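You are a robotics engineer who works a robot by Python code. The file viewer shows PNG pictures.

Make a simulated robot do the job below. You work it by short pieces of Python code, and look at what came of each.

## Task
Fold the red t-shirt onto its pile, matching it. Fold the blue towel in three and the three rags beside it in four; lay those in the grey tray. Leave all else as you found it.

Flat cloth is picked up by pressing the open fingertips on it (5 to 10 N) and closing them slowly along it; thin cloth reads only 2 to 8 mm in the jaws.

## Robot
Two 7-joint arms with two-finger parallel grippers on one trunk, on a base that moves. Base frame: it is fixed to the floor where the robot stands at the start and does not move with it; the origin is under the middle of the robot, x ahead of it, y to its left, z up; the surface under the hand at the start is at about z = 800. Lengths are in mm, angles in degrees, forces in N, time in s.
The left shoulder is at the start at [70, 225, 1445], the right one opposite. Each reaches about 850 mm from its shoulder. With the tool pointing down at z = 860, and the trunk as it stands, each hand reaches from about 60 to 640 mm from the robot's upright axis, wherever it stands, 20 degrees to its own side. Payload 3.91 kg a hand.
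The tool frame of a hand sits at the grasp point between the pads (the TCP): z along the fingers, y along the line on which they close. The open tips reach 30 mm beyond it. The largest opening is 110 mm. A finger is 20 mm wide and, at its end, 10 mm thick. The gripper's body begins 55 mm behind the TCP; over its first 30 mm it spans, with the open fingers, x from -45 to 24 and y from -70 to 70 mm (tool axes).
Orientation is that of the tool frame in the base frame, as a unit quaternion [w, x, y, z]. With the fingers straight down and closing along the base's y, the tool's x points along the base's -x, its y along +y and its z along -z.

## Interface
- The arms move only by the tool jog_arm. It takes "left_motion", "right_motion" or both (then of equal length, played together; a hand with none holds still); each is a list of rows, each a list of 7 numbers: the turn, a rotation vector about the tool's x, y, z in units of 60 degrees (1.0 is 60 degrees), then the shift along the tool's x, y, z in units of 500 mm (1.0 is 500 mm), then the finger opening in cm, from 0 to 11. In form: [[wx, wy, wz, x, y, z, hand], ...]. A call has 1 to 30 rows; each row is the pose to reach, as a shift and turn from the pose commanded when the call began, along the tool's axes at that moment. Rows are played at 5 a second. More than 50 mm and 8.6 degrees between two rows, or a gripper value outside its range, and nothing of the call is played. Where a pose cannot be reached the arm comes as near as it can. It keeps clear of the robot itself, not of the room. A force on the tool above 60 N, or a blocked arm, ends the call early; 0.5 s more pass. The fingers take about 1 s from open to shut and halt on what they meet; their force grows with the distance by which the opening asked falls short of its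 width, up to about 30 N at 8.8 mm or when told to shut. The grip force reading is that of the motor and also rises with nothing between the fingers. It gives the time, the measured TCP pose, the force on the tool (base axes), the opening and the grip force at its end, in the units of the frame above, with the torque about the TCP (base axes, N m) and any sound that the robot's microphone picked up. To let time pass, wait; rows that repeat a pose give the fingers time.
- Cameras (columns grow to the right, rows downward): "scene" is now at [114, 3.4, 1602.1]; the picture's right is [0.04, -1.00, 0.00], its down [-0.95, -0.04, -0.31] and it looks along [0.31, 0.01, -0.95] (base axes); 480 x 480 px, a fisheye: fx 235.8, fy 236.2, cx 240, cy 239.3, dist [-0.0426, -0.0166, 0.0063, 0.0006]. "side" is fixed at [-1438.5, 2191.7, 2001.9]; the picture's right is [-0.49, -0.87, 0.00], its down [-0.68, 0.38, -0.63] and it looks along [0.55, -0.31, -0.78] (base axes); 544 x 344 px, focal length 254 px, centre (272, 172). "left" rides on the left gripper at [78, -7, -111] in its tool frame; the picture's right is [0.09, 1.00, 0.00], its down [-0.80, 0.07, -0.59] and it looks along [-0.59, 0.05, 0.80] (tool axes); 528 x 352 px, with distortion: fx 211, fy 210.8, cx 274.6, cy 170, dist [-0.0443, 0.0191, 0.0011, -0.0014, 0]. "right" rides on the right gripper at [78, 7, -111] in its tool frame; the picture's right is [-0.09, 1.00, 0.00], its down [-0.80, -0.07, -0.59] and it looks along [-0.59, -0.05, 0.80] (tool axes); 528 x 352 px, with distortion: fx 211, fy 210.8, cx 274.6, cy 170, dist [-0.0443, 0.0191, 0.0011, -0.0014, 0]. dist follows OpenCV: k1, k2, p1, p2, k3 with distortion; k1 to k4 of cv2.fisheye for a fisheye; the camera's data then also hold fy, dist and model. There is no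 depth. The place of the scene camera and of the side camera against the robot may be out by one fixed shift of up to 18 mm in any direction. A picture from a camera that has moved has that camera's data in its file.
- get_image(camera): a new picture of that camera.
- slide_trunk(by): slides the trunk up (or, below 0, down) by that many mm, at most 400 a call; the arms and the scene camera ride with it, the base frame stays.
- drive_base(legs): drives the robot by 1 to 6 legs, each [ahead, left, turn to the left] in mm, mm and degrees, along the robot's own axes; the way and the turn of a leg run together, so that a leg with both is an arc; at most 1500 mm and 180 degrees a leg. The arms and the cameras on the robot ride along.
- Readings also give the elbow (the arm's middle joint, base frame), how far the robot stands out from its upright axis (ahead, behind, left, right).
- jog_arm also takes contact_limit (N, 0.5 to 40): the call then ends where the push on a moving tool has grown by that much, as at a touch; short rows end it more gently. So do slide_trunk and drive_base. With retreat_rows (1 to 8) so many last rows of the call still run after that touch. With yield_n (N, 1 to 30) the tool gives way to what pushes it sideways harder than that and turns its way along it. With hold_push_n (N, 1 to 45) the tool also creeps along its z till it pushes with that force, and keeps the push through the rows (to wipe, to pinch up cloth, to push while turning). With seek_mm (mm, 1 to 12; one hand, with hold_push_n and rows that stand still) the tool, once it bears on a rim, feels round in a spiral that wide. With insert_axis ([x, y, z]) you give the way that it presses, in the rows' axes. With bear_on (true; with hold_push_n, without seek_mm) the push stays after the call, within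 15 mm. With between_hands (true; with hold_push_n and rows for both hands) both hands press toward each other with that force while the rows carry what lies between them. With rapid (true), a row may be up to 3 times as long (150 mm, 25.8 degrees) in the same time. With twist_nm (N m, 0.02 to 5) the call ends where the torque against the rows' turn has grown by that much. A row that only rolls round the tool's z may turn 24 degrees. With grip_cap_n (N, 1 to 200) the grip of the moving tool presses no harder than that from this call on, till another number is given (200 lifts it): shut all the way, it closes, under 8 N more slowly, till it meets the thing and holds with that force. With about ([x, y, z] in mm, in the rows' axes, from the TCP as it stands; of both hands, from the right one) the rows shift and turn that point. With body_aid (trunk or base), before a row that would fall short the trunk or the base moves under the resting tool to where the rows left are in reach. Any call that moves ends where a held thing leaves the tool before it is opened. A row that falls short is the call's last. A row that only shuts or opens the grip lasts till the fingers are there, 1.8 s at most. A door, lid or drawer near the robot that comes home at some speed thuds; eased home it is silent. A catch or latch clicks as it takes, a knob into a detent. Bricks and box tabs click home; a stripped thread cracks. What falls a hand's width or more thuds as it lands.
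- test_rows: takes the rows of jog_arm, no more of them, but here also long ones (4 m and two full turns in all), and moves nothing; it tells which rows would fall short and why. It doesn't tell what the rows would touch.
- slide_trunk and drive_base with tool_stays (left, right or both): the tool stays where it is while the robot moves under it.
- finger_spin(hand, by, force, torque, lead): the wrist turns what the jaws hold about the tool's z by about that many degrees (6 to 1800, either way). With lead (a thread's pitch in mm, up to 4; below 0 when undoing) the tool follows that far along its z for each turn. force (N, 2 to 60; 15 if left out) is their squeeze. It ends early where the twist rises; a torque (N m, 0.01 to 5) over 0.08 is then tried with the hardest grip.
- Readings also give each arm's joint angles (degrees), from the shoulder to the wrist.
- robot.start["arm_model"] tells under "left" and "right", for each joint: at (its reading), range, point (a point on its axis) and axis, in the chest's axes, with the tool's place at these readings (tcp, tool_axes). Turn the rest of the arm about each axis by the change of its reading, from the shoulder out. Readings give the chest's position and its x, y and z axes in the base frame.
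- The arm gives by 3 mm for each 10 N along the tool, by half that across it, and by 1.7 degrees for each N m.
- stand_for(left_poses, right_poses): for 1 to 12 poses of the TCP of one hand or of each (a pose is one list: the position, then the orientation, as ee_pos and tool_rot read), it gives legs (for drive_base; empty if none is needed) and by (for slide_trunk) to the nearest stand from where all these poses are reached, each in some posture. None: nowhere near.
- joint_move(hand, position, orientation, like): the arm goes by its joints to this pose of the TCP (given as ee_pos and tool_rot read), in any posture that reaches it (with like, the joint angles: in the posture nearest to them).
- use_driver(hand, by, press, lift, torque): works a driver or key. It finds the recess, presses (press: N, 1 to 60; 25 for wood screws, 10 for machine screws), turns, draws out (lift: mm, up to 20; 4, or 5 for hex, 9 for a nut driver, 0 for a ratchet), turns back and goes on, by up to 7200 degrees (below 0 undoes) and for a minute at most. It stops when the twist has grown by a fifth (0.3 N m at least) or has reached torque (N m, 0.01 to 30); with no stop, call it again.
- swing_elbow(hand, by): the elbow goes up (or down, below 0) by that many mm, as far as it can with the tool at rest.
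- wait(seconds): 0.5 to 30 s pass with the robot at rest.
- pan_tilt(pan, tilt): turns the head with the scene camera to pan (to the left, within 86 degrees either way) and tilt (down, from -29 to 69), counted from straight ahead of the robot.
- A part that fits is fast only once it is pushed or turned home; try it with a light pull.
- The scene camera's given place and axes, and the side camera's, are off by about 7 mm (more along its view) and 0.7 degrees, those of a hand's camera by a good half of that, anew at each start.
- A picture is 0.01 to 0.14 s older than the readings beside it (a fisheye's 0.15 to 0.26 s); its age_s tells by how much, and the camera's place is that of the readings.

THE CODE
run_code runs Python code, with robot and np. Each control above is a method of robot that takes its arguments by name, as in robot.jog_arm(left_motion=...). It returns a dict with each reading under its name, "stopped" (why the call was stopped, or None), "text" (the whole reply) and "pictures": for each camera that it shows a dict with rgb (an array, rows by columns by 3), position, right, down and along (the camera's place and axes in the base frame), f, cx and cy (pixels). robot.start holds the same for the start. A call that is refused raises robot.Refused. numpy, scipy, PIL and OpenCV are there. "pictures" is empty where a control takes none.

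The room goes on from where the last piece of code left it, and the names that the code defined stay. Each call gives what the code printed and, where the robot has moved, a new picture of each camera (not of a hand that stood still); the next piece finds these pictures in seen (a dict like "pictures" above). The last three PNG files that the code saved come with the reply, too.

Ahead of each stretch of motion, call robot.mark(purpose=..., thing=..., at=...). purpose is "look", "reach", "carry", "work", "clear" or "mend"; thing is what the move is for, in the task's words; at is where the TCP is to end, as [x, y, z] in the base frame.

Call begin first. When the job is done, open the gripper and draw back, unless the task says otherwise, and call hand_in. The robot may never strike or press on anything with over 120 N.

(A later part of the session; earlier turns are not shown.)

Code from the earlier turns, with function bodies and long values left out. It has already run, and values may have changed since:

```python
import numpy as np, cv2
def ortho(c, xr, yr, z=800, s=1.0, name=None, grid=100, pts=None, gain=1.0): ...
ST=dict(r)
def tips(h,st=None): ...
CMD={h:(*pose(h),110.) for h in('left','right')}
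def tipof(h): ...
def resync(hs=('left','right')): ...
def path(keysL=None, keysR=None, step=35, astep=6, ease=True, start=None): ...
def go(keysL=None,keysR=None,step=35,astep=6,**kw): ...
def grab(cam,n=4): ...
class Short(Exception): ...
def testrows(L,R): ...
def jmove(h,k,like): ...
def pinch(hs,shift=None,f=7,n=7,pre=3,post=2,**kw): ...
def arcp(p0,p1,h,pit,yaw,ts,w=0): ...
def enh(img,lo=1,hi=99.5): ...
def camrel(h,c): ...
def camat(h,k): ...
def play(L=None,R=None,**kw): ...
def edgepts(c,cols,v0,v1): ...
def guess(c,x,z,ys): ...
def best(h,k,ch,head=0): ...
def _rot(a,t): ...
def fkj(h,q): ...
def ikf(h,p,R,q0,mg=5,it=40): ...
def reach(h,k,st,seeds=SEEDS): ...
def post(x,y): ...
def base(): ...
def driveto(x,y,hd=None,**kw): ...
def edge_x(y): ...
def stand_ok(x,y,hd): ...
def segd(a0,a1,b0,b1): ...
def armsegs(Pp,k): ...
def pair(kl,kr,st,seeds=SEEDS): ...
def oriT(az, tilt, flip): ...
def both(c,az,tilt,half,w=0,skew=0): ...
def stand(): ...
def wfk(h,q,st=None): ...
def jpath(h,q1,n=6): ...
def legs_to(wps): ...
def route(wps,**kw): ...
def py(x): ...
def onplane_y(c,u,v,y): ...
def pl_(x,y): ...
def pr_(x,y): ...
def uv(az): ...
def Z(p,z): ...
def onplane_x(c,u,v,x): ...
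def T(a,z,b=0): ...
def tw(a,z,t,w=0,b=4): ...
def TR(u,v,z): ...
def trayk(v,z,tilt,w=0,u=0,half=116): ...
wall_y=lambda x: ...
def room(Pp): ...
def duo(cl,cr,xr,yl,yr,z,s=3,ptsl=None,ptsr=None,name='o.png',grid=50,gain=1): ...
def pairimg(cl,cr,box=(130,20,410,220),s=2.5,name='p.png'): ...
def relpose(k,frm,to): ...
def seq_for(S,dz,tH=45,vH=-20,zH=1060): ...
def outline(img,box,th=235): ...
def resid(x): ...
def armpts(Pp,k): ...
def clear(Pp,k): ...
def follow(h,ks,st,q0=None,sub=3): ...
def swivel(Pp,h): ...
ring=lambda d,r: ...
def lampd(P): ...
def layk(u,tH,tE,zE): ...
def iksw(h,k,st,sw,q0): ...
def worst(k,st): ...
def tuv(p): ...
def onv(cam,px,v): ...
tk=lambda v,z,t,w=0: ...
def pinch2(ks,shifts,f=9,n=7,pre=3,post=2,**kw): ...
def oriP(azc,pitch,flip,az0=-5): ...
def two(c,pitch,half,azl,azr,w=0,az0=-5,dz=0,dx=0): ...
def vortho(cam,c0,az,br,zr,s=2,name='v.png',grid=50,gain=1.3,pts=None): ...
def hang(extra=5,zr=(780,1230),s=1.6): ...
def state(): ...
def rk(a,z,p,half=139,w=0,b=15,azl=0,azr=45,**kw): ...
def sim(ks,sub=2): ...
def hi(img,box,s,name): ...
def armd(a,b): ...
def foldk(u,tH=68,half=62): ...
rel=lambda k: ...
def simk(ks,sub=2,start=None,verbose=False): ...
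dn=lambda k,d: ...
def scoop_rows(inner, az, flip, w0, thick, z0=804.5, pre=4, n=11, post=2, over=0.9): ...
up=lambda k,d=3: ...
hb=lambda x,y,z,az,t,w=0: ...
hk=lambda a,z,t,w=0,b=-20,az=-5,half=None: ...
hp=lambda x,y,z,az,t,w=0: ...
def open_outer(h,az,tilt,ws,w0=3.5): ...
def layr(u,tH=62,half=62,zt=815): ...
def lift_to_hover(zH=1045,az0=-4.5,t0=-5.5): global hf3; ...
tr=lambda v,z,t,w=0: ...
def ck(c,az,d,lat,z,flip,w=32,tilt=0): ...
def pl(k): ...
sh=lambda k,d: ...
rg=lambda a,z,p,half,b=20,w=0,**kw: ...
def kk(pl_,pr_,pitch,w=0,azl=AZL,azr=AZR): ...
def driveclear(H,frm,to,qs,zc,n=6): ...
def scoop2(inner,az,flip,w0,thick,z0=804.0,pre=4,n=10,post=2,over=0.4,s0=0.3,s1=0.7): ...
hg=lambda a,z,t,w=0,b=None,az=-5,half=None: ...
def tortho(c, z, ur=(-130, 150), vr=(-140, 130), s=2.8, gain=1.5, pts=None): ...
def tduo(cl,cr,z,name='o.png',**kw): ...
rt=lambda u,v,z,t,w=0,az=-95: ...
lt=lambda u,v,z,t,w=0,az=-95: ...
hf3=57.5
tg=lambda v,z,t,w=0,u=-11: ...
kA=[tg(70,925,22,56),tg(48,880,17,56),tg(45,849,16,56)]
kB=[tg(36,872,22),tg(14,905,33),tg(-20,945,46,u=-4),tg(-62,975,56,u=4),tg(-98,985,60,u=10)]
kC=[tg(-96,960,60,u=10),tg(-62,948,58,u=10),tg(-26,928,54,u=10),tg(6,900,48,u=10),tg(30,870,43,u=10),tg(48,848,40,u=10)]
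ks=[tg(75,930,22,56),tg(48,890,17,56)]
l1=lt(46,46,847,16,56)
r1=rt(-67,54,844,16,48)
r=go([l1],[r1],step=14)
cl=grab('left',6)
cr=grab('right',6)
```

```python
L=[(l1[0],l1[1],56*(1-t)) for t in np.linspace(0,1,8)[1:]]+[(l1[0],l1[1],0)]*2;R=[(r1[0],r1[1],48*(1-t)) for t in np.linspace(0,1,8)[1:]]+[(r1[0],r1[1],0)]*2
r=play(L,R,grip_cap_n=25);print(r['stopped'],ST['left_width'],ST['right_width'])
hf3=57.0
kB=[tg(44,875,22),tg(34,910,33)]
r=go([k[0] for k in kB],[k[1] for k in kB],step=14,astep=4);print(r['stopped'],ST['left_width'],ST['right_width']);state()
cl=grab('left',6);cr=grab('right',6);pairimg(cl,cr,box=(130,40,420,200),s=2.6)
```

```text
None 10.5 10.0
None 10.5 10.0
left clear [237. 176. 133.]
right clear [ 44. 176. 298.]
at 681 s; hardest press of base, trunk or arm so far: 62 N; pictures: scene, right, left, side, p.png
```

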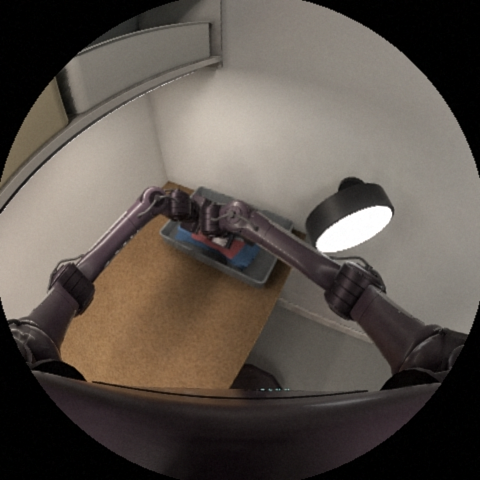

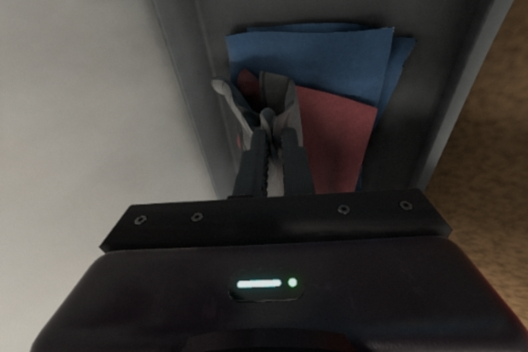

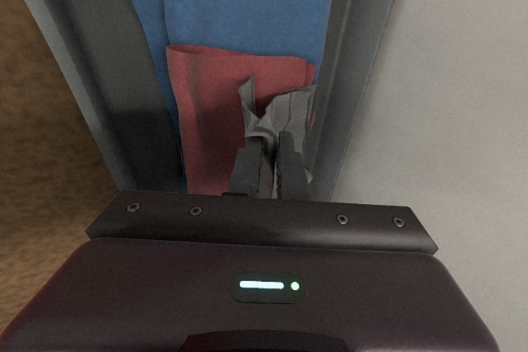

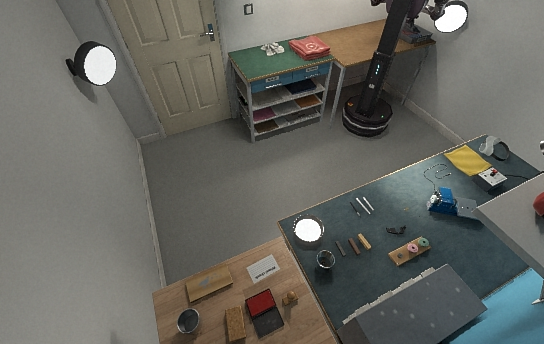

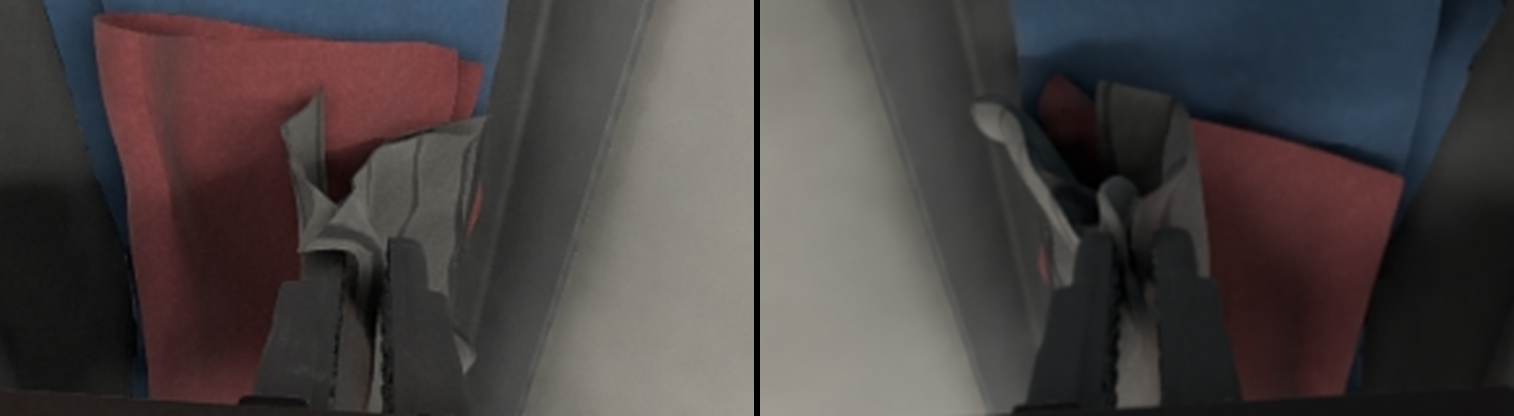

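```python
kB=[tg(15,975,48,u=0),tg(12,1060,60,u=15)];simk(kB)
r=go([k[0] for k in kB],[k[1] for k in kB],step=25,astep=5);print(r['stopped'],ST['left_width'],ST['right_width']);state()
qs=[ST['left_joint angles'],ST['right_joint angles']];H=[CMD['left'],CMD['right']];b0=tuple(base())
driveclear(H,b0,(20,130,-5),qs,ST['chest position'][2],n=9)
cl=grab('left',6);cr=grab('right',6);pairimg(cl,cr,box=(0,0,528,220),s=1.45)
```

```text
every row is in reach
left err 0.1 clear [239. 175. 120.] q4 65 end [ 37.  38. -44.  89. -26. -25. -32.] [ 519.   54. 1176.]
right err 0.1 clear [ 44. 175. 222.] q4 59 end [ 60.   2. -78.  71. -29. -93.  31.] [  -9. -277. 1216.]
arms 114
None 10.5 10.0
left clear [260. 190. 119.]
right clear [ 55. 189. 218.]
[ 66. 111. -67.] [array([260., 188., 120.]), array([ 55., 188., 222.])]
[ 60. 113. -60.] [array([328., 252., 128.]), array([ 44., 236., 204.])]
[ 54. 116. -52.] [array([395., 323., 138.]), array([ 54., 278., 193.])]
[ 49. 118. -44.] [array([462., 400., 152.]), array([ 82., 292., 179.])]
[ 43. 120. -36.] [array([528., 483., 172.]), array([121., 314., 171.])]
[ 37. 123. -28.] [array([591., 568., 177.]), array([165., 342., 168.])]
[ 32. 125. -21.] [array([649., 655., 177.]), array([213., 376., 166.])]
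[ 26. 128. -13.] [array([687., 743., 177.]), array([247., 416., 166.])]
[ 20. 130.  -5.] [array([700., 829., 177.]), array([276., 460., 167.])]
at 684 s; hardest press of base, trunk or arm so far: 62 N; pictures: scene, right, left, side, p.png
```

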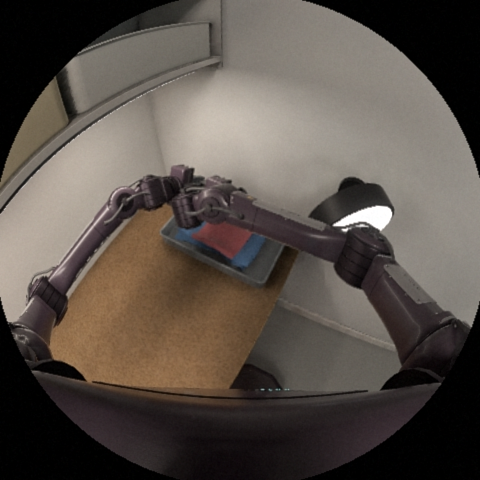

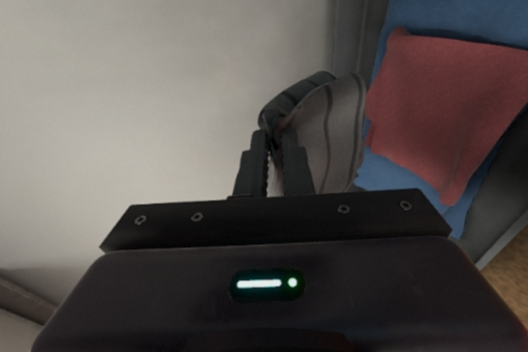

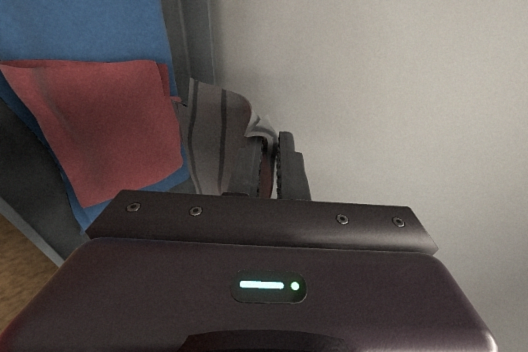

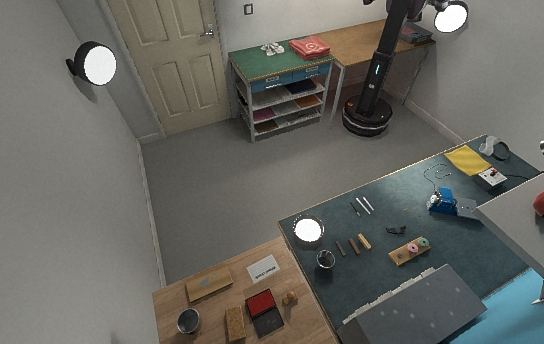

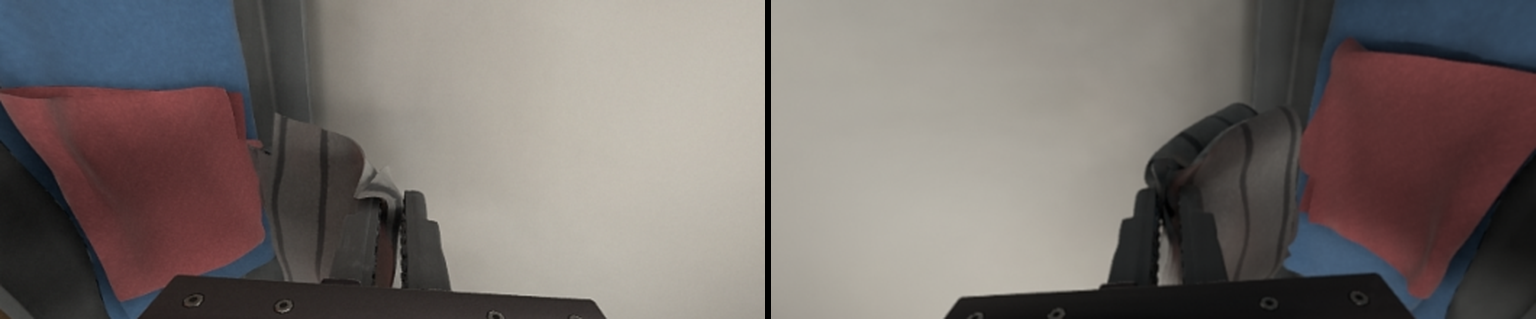

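```python
cl=grab('left',12);cr=grab('right',12);tduo(cl,cr,825,gain=2.2)
```

```text
at 684 s; hardest press of base, trunk or arm so far: 62 N; pictures: o.png
```

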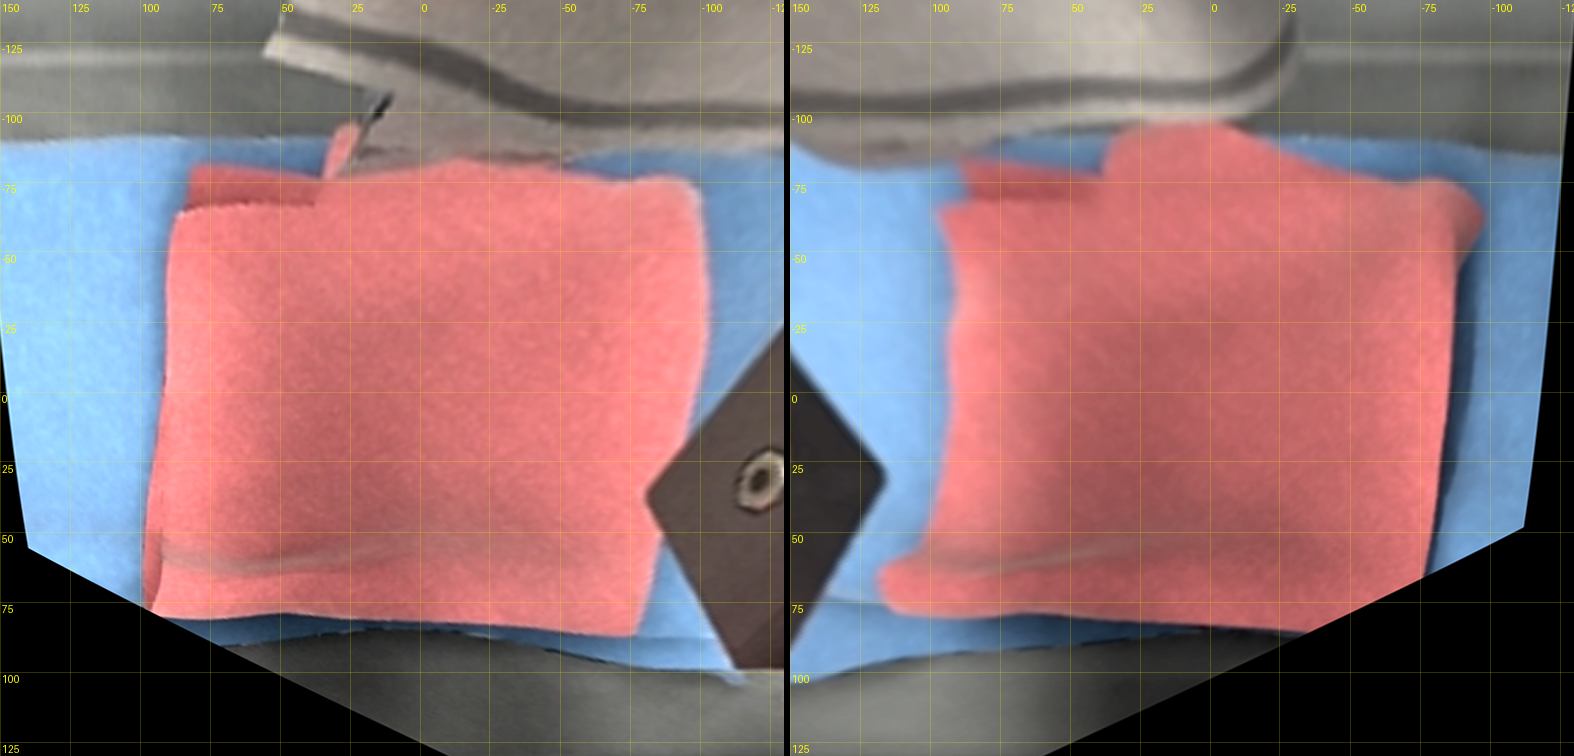

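```python
robot.mark(purpose='mend',thing='grey rag',at=[470,90,840])
r=route([(52,120,-38),(20,130,-5)]);print(base(),tipof('left'),tipof('right'),ST['left_width'],ST['right_width'])
def hx(x,z,t,w=0,y0=85,az=-5,half=None): return both((x,y0-0.087*(x-500),z),az,t,half or hf3,w)
ks=[both((690,105,1020),-16,60,hf3),hx(680,975,60),hx(680,948,60),hx(648,935,57),hx(608,910,52),hx(570,875,46),hx(535,840,41),hx(500,824,40),hx(465,820,40)]
simk(ks,verbose=True)
```

```text
(28.2, 130.5, np.float64(-4.973959857669179)) [ 728.13915704  183.7873292  1059.04356361] [ 666.93537498   87.88016774 1059.7522388 ] 10.8 10.0
every row is in reach
left err 0.5 clear [536. 725. 177.] q4 79 end [ 16.  28. -78.  94.  35. -57. -42.] [ 203.  464. 1100.]
     [ 37.  37. -43.  89. -26. -25. -33.] [ 289.  505. 1176.] [701. 830. 177.]
     [ 32.  31. -52.  92.   0. -44. -38.] [ 276.  475. 1144.] [680. 778. 228.]
     [ 33.  21. -66.  84.  26. -51. -44.] [ 286.  426. 1129.] [607. 725. 273.]
     [ 33.  20. -68.  79.  27. -48. -43.] [ 284.  419. 1125.] [608. 725. 300.]
     [ 30.  22. -69.  84.  28. -51. -43.] [ 271.  431. 1120.] [593. 725. 305.]
     [ 26.  24. -69.  88.  28. -54. -43.] [ 255.  441. 1114.] [579. 725. 319.]
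     [ 22.  24. -68.  90.  25. -56. -41.] [ 236.  445. 1106.] [569. 725. 341.]
     [ 18.  24. -67.  89.  22. -57. -40.] [ 219.  446. 1099.] [561. 725. 355.]
     [ 16.  26. -72.  91.  27. -57. -40.] [ 209.  454. 1098.] [549. 725. 358.]
     [ 16.  28. -78.  94.  35. -57. -42.] [ 203.  464. 1100.] [536. 725. 359.]
right err 0.5 clear [220. 341. 121.] q4 71 end [  60.   25. -122.   97.  -12.  -64.   39.] [ 301. -233. 1217.]
     [ 60.   3. -78.  71. -28. -93.  30.] [ 336. -117. 1216.] [278. 461. 165.]
     [ 67.  17. -95.  83. -25. -73.  34.] [ 337. -194. 1250.] [262. 384. 153.]
     [  77.   23. -117.   86.  -10.  -57.   33.] [ 338. -226. 1292.] [261. 352. 121.]
     [  75.   21. -120.   82.   -6.  -56.   33.] [ 341. -214. 1281.] [263. 364. 126.]
     [  74.   23. -119.   86.   -8.  -58.   34.] [ 335. -224. 1276.] [258. 354. 134.]
     [  71.   25. -117.   90.  -12.  -59.   35.] [ 326. -232. 1263.] [248. 345. 149.]
     [  66.   26. -115.   91.  -16.  -59.   37.] [ 316. -235. 1244.] [238. 341. 169.]
     [  62.   25. -115.   90.  -18.  -58.   38.] [ 307. -233. 1226.] [228. 342. 188.]
     [  61.   25. -118.   93.  -15.  -60.   38.] [ 303. -233. 1219.] [223. 342. 196.]
     [  60.   25. -122.   97.  -12.  -64.   39.] [ 301. -233. 1217.] [220. 342. 199.]
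arms 112
at 689 s; hardest press of base, trunk or arm so far: 62 N; pictures: scene, right, left, side
```

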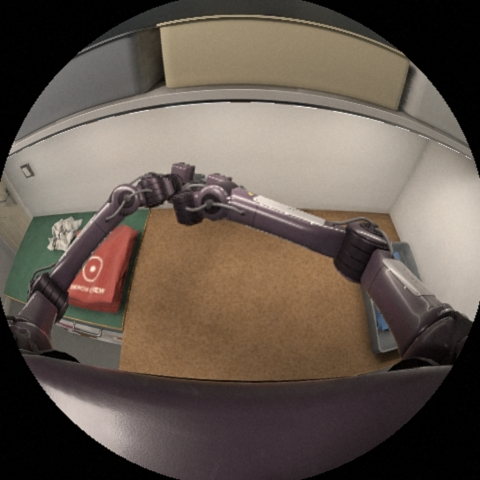

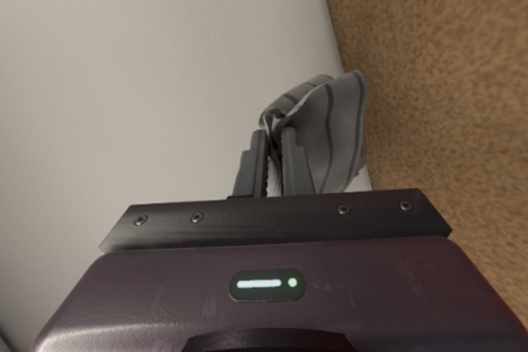

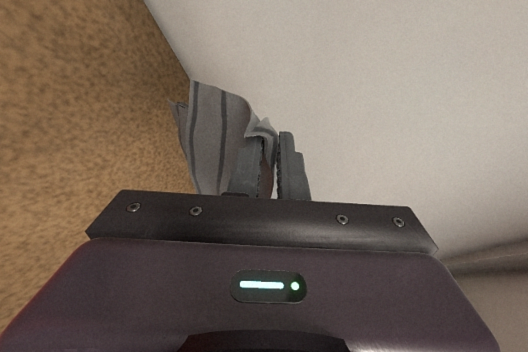

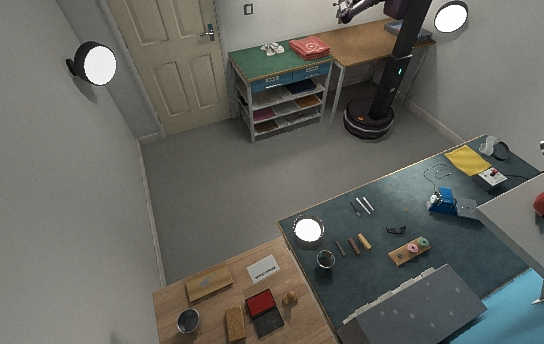

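```python
r=go([k[0] for k in ks],[k[1] for k in ks],step=22,astep=5);print(r['stopped'],tipof('left'),tipof('right'),ST['left_width'],ST['right_width']);state()
cs=grab('scene',6);cl=grab('left',6);cr=grab('right',6)
ortho(cs,(380,720),(-80,240),z=805,s=2.4,name='a.png',grid=50,gain=1.3)
duo(cl,cr,(400,680),(-20,200),(-20,200),z=805,s=3,gain=1.3,ptsl=[tipof('left')],ptsr=[tipof('right')])
```

```text
None [469.23727584 144.66676337 819.94519421] [459.86068628  31.2216536  820.3607516 ] 10.8 10.0
left clear [535. 725. 361.]
right clear [215. 339. 202.]
at 695 s; hardest press of base, trunk or arm so far: 62 N; pictures: scene, right, left, side, a.png, o.png
```

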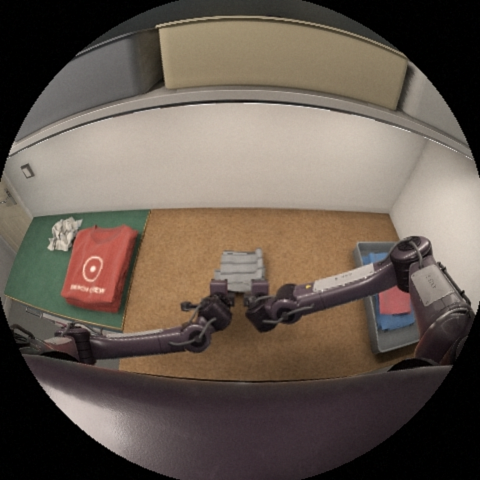

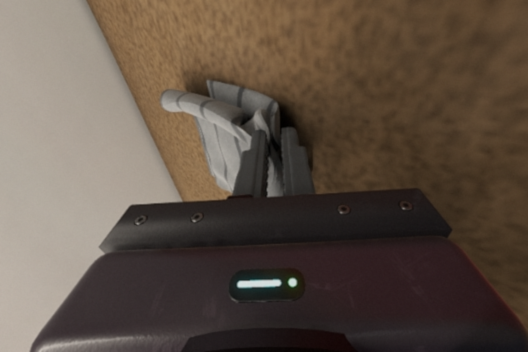

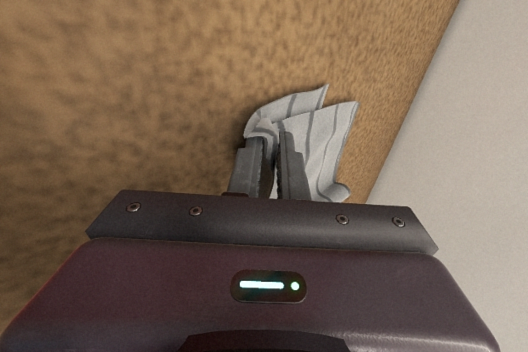

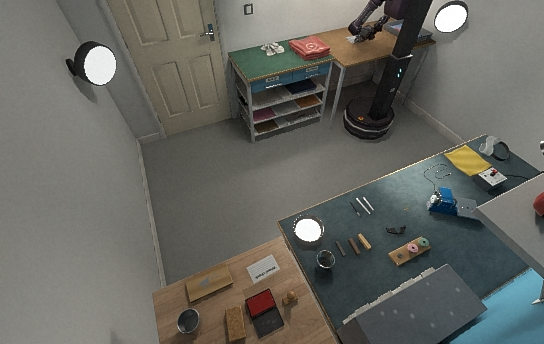

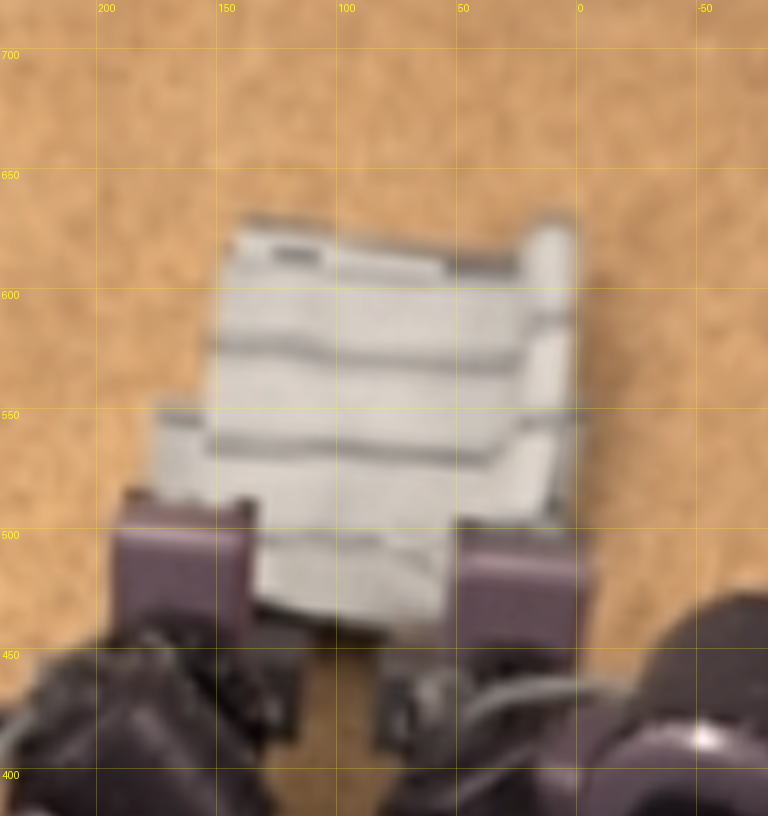

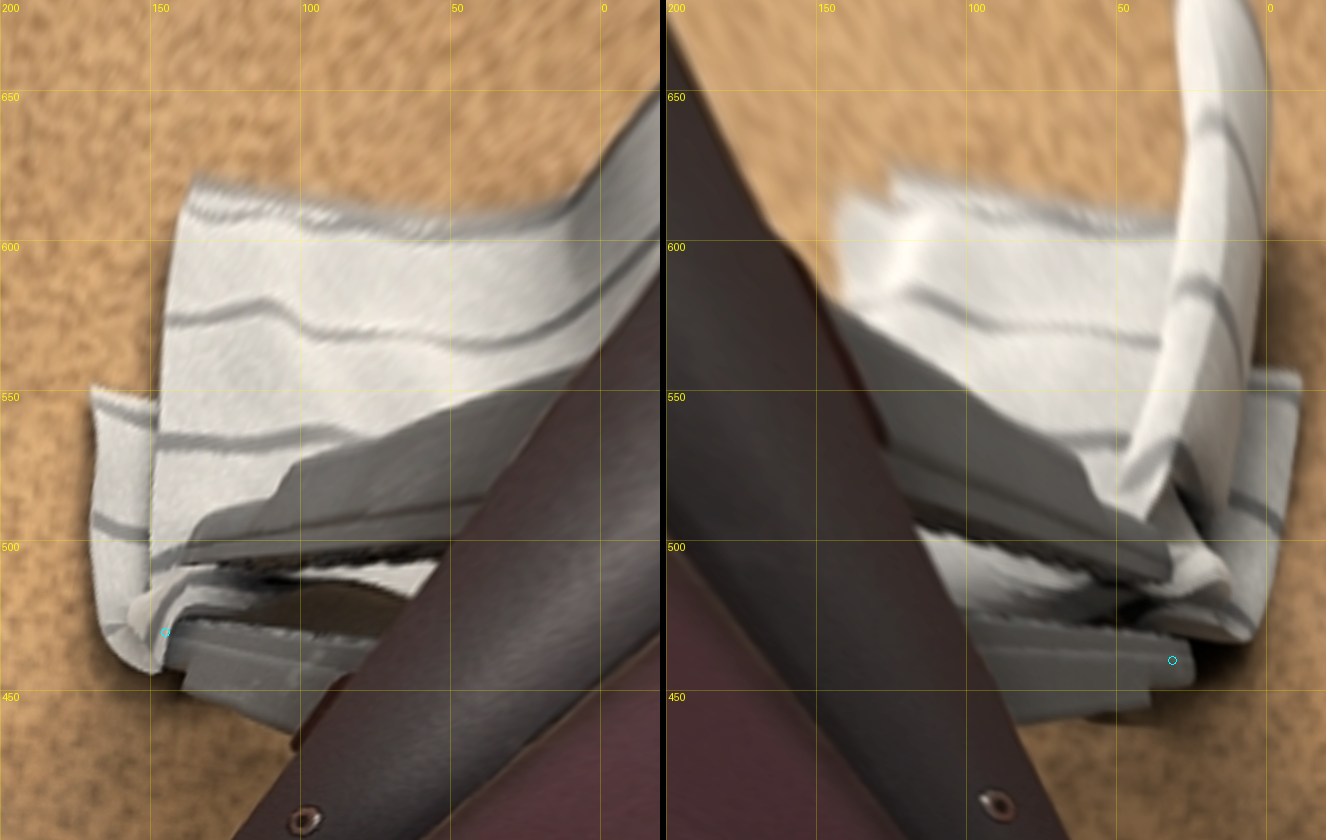

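```python
ke=[hx(463,823,40,18),hx(459,828,40,26),hx(452,836,39,32),hx(445,850,36,36),hx(445,868,32,40)]
r=play([k[0] for k in ke],[k[1] for k in ke]);print(r['stopped'])
cs=grab('scene',6);cl=grab('left',6);cr=grab('right',6)
duo(cl,cr,(400,680),(-20,200),(-20,200),z=805,s=3,gain=1.3,ptsl=[tipof('left')],ptsr=[tipof('right')])
L=scoop2((578,116),174,1,46,1.2);R=scoop2((566,1),174,-1,46,1.2)
ks=[(sh(L[0],(-50,15,85)),sh(R[0],(-50,15,85))),(sh(L[0],(0,12,55)),sh(R[0],(0,12,55))),(L[0],R[0]),(L[-1],R[-1])]
simk(ks,verbose=True)
```

```text
None
every row is in reach
left err 0.4 clear [531. 705. 250.] q4 31 end [ 37. -11. -17.  36. -16. -78. -56.] [ 297.  270. 1141.]
     [ 11.  30. -67. 107.  24. -70. -43.] [ 183.  475. 1101.] [531. 725. 345.]
     [ 22.  -9. -15.  71. -21. -96. -53.] [ 235.  285. 1097.] [607. 715. 250.]
     [ 34.  -9. -15.  50. -18. -86. -55.] [ 287.  280. 1130.] [617. 717. 271.]
     [ 40. -11. -18.  32. -14. -73. -57.] [ 308.  268. 1151.] [614. 705. 273.]
     [ 37. -11. -17.  36. -16. -78. -56.] [ 297.  270. 1141.] [612. 705. 287.]
right err 0.5 clear [154. 301. 136.] q4 22 end [  69.   -7. -133.   26.  -55.   27.   49.] [ 348.  -71. 1248.]
     [ 48.  34. -95. 106. -37. -66.  38.] [ 251. -269. 1191.] [154. 301. 250.]
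     [ 71.  13. -94.  60. -74. -11.  47.] [ 347. -175. 1266.] [272. 404. 136.]
     [ 70.  -1. -98.  30. -70.  -3.  33.] [ 354. -101. 1258.] [287. 466. 141.]
     [  68.   -9. -135.   22.  -52.   27.   49.] [ 345.  -63. 1243.] [288. 466. 160.]
     [  69.   -7. -133.   26.  -55.   27.   49.] [ 348.  -71. 1248.] [288. 466. 154.]
arms 110
at 696 s; hardest press of base, trunk or arm so far: 62 N; pictures: scene, right, left, side, o.png
```

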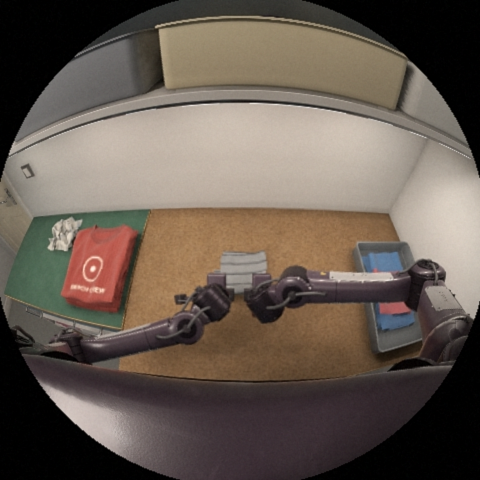

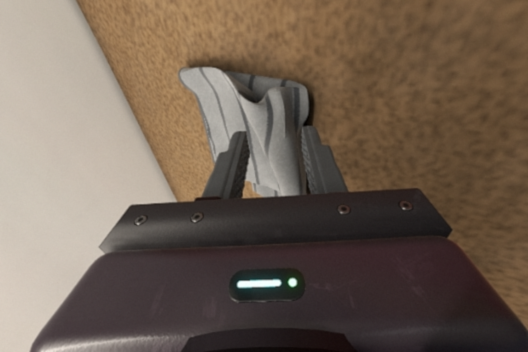

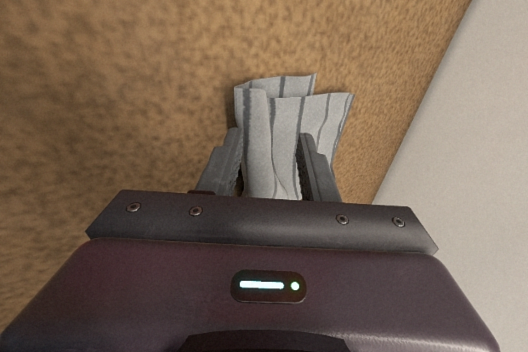

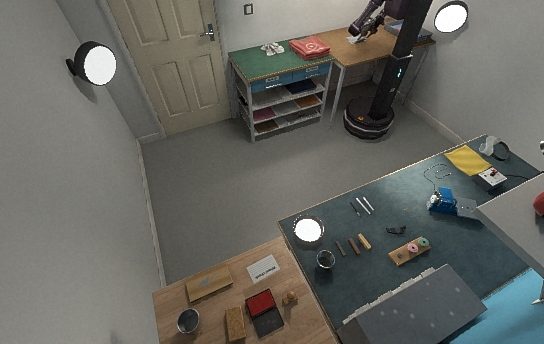

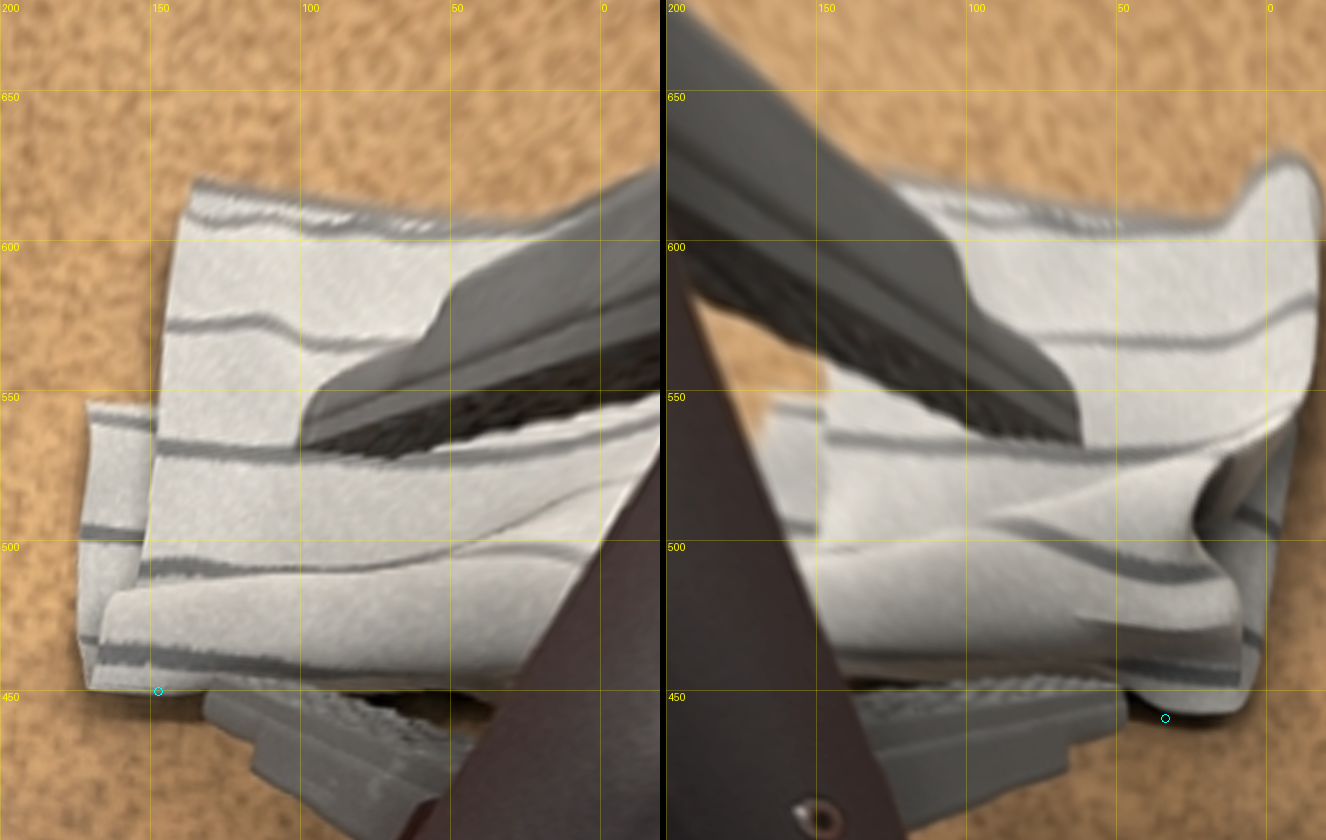

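```python
ks=[(sh(L[0],(-60,10,85)),sh(R[0],(-60,10,85))),(sh(L[0],(0,3,45)),sh(R[0],(0,3,45)))]
r=go([k[0] for k in ks],[k[1] for k in ks],step=30,astep=6);print(r['stopped'],tipof('left'),tipof('right'),ST['right_elbow'],ST['right_joint angles'],ST['left_joint angles']);state()
cl=grab('left',8);cr=grab('right',8)
duo(cl,cr,(520,660),(50,190),(-50,90),z=802,s=5,gain=1.3,grid=20,ptsl=tips('left'),ptsr=tips('right'))
```

```text
left hand would fall short: row 7, 8, 9, 10 (row 7: the arm would meet the robot's body; short by 8.0 mm and 1.0 degrees; another posture of the arm reaches the last pose; with body_aid the robot looks for a place from which the rows are in reach)
Traceback (most recent call last):
  File "code249", line 2, in <module>
    r=go([k[0] for k in ks],[k[1] for k in ks],step=30,astep=6);print(r['stopped'],tipof('left'),tipof('right'),ST['right_elbow'],ST['right_joint angles'],ST['left_joint angles']);state()
  File "code7", line 68, in go
    L,R=path(keysL,keysR,step,astep);return play(L,R,**kw)
                                            ~~~~^^^^^^^^^^
  File "code32", line 5, in play
    r=_play(L,R,**kw)
  File "code15", line 15, in play
    if 'every row is in reach' not in t: print(t);raise Short('not played')
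                                                  ^^^^^^^^^^^^^^^^^^^^^^^^^
Short: not played
at 696 s; hardest press of base, trunk or arm so far: 62 N; pictures: scene, side
```

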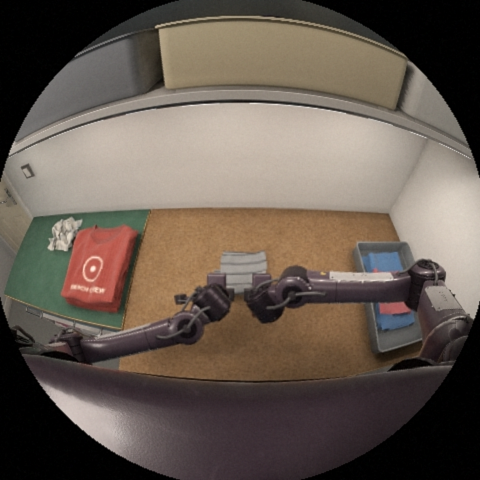

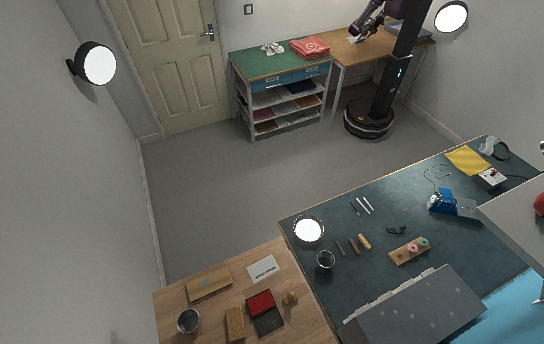

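```python
ks=[hx(530,885,24,44,y0=80),hx(580,868,10,46,y0=72),(sh(L[0],(0,3,45)),sh(R[0],(0,3,45)))]
Lp,Rp=path([k[0] for k in ks],[k[1] for k in ks],30,6);print(testrows(Lp,Rp)[:300])
r=play(Lp,Rp);print(r['stopped'],tipof('left'),tipof('right'),ST['right_elbow'],ST['right_joint angles'],ST['left_joint angles']);state()
cl=grab('left',8);cr=grab('right',8)
duo(cl,cr,(520,660),(50,190),(-50,90),z=802,s=5,gain=1.3,grid=20,ptsl=tips('left'),ptsr=tips('right'))
```

```text
every row is in reach
None [601.2071607  117.33062793 848.70587385] [589.96649203   2.37479164 848.80678287] [340.0, -115.0, 1227.0] [62.0, 2.0, -71.3, 29.1, -72.5, -27.2, 19.2] [32.9, -10.3, -16.3, 50.2, -9.3, -85.2, -62.5]
left clear [609. 708. 276.]
right clear [280. 463. 170.]
at 699 s; hardest press of base, trunk or arm so far: 62 N; pictures: scene, right, left, side, o.png
```

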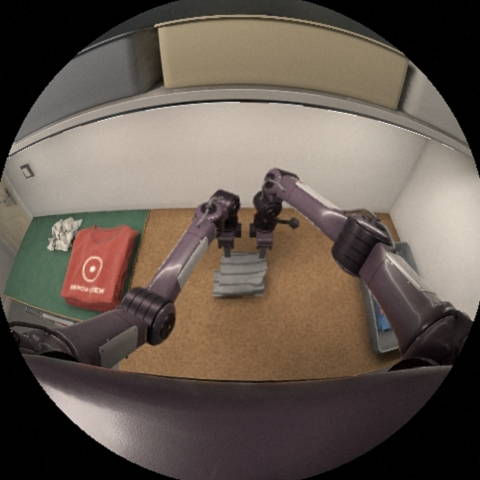

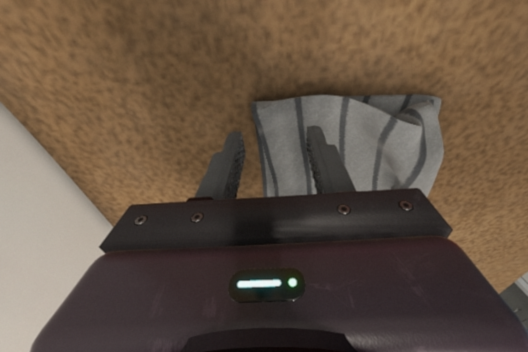

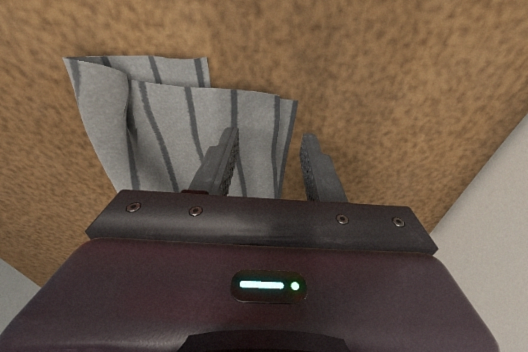

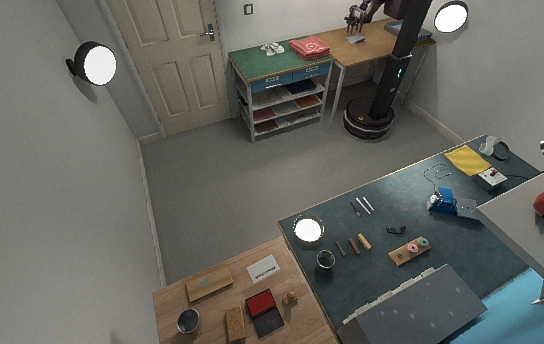

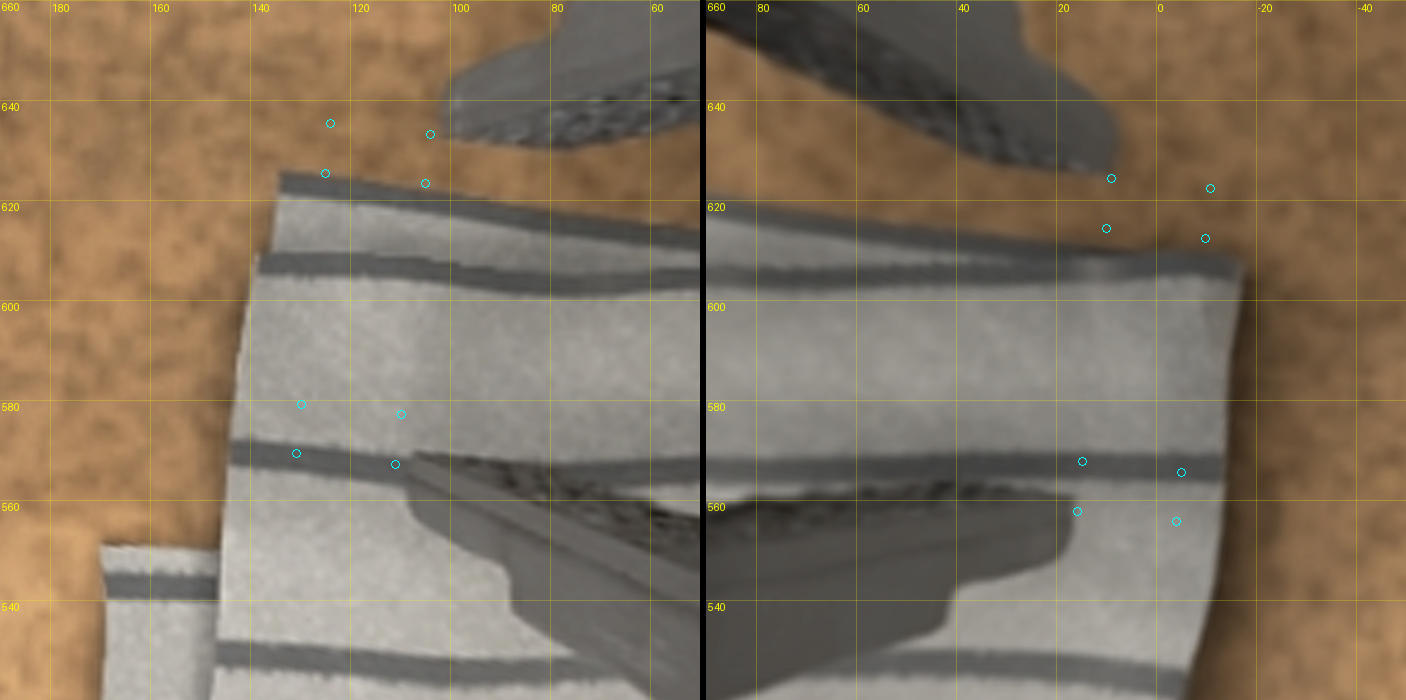

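```python
L=scoop2((583,121),174,1,46,1.2);R=scoop2((571,6),174,-1,44,1.2)
r=go([up(L[0],2.5)],[up(R[0],2.5)],step=18);print(r['stopped'],[np.array(tips(h))[:,2].round(1) for h in('left','right')])
r=play(L,R,hold_push_n=14,grip_cap_n=25);print(r['stopped'],tipof('left'),tipof('right'),ST['left_width'],ST['right_width'],ST['left_ft_force'],ST['right_ft_force'])
cl=grab('left',6);cr=grab('right',6)
duo(cl,cr,(420,660),(60,200),(-50,90),z=803,s=4,gain=1.3,grid=20,ptsl=[tipof('left')],ptsr=[tipof('right')])
```

```text
None [array([806.3, 806.5, 805.4, 805.2, 806.3, 806.5, 805.3, 805.1]), array([804.7, 804.5, 805.6, 805.8, 804.6, 804.5, 805.5, 805.7])]
None [585.81853763 117.10942408 802.68761008] [574.87010436   6.60944157 802.08579062] 1.9 9.2 [2.7, -3.0, 13.1] [5.8, 2.2, 15.5]
at 705 s; hardest press of base, trunk or arm so far: 62 N; pictures: scene, right, left, side, o.png
```

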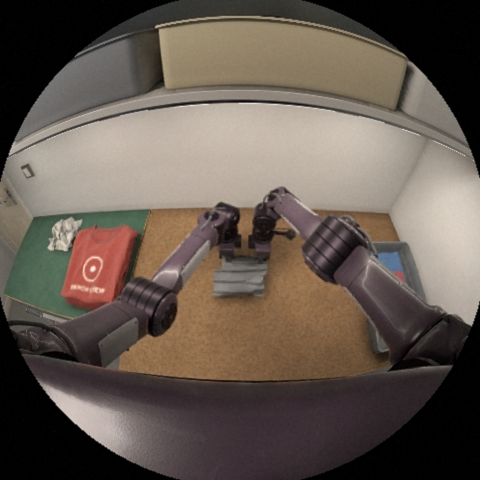

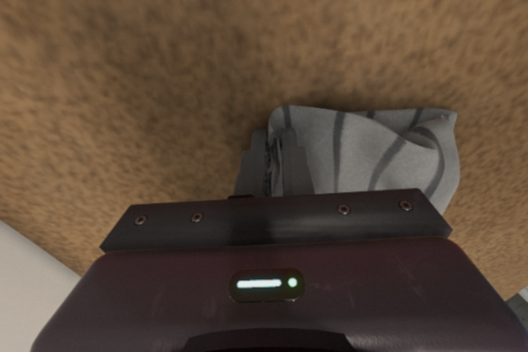

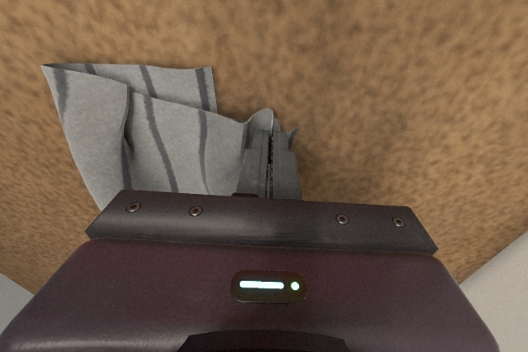

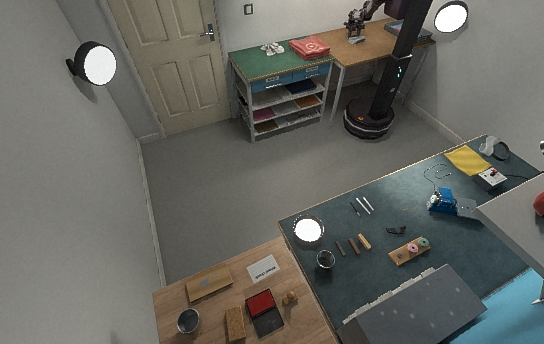

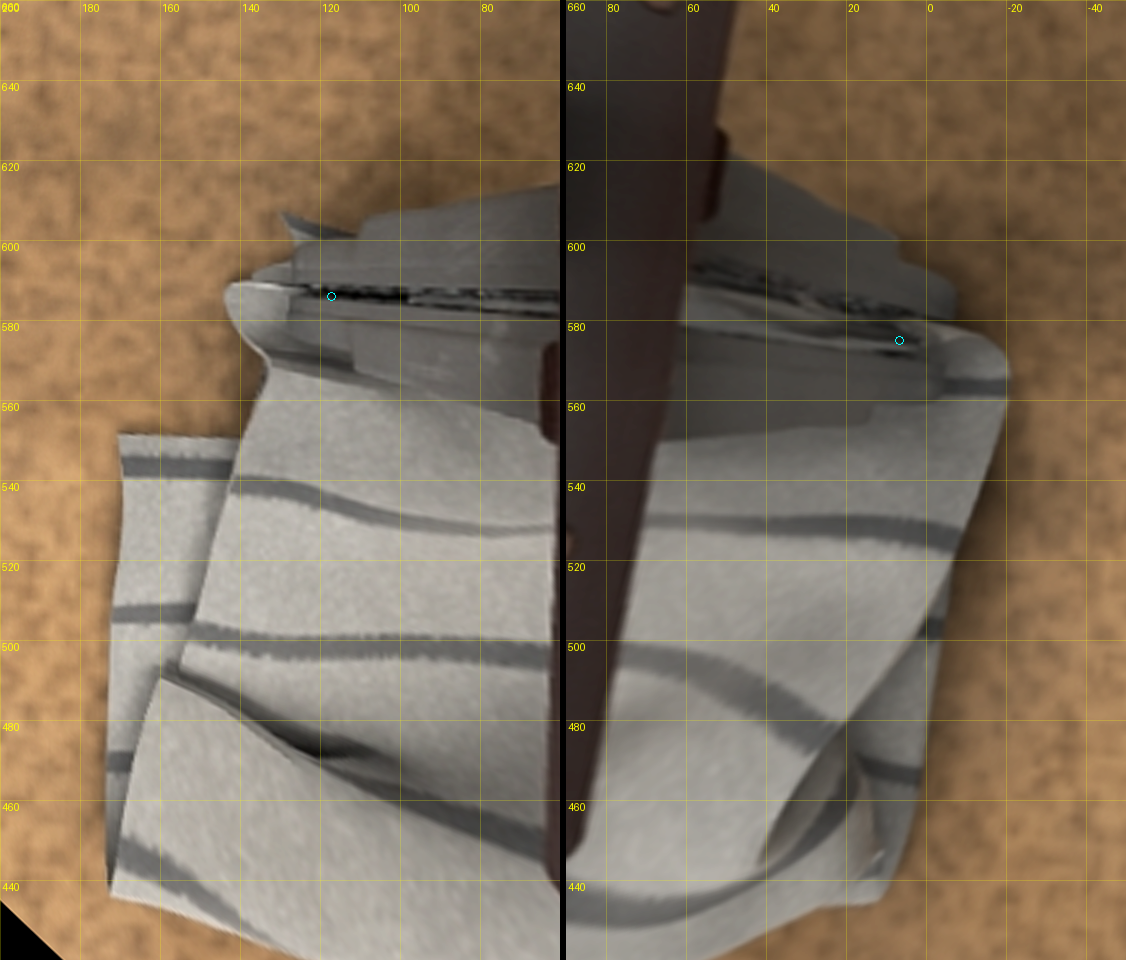

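```python
def lift_after_press(d,n=6,extra=(0,0,0)):
    out={}
    for h in('left','right'):
        k=CMD[h];out[h]=[(k[0]+np.array([0,0,d])*t+np.array(extra)*max(0,t-.3)/.7,k[1],0) for t in (np.linspace(0,1,n+1)[1:])**1.6]
    try: r=play(out['left'],out['right'])
    except Short as e: print('offset from press')
    resync();return
lift_after_press(40,7,(-6,0,0))
print(tipof('left'),tipof('right'),ST['left_width'],ST['right_width'])
cl=grab('left',6);cr=grab('right',6);pairimg(cl,cr,box=(160,50,400,200),s=3.2)
```

```text
left off by [-3.5  4.  -8. ] 0.6
left tip [576.  121.2 834.7] z [-0.09  0.01 -1.  ] w 1.9 gf 26.5 F [0.5, -2.8, -1.1] el [272.0, 274.0, 1120.0] q [31, -10, -15, 51, -11, -87, -62]
right tip [563.6   5.9 836.1] z [-0.08  0.01 -1.  ] w 2.7 gf 29.5 F [0.7, 4.8, -1.8] el [322.0, -116.0, 1197.0] q [54, 2, -51, 30, -74, -46, 11]
t 706.8 base [19.8, 131.4, -4.9] chest [27.4, 129.0, 1362.5]
offset from press
[576.02288863 121.16267382 834.71205093] [563.55829407   5.88449038 836.10200275] 1.9 2.7
at 707 s; hardest press of base, trunk or arm so far: 62 N; pictures: scene, right, left, side, p.png
```

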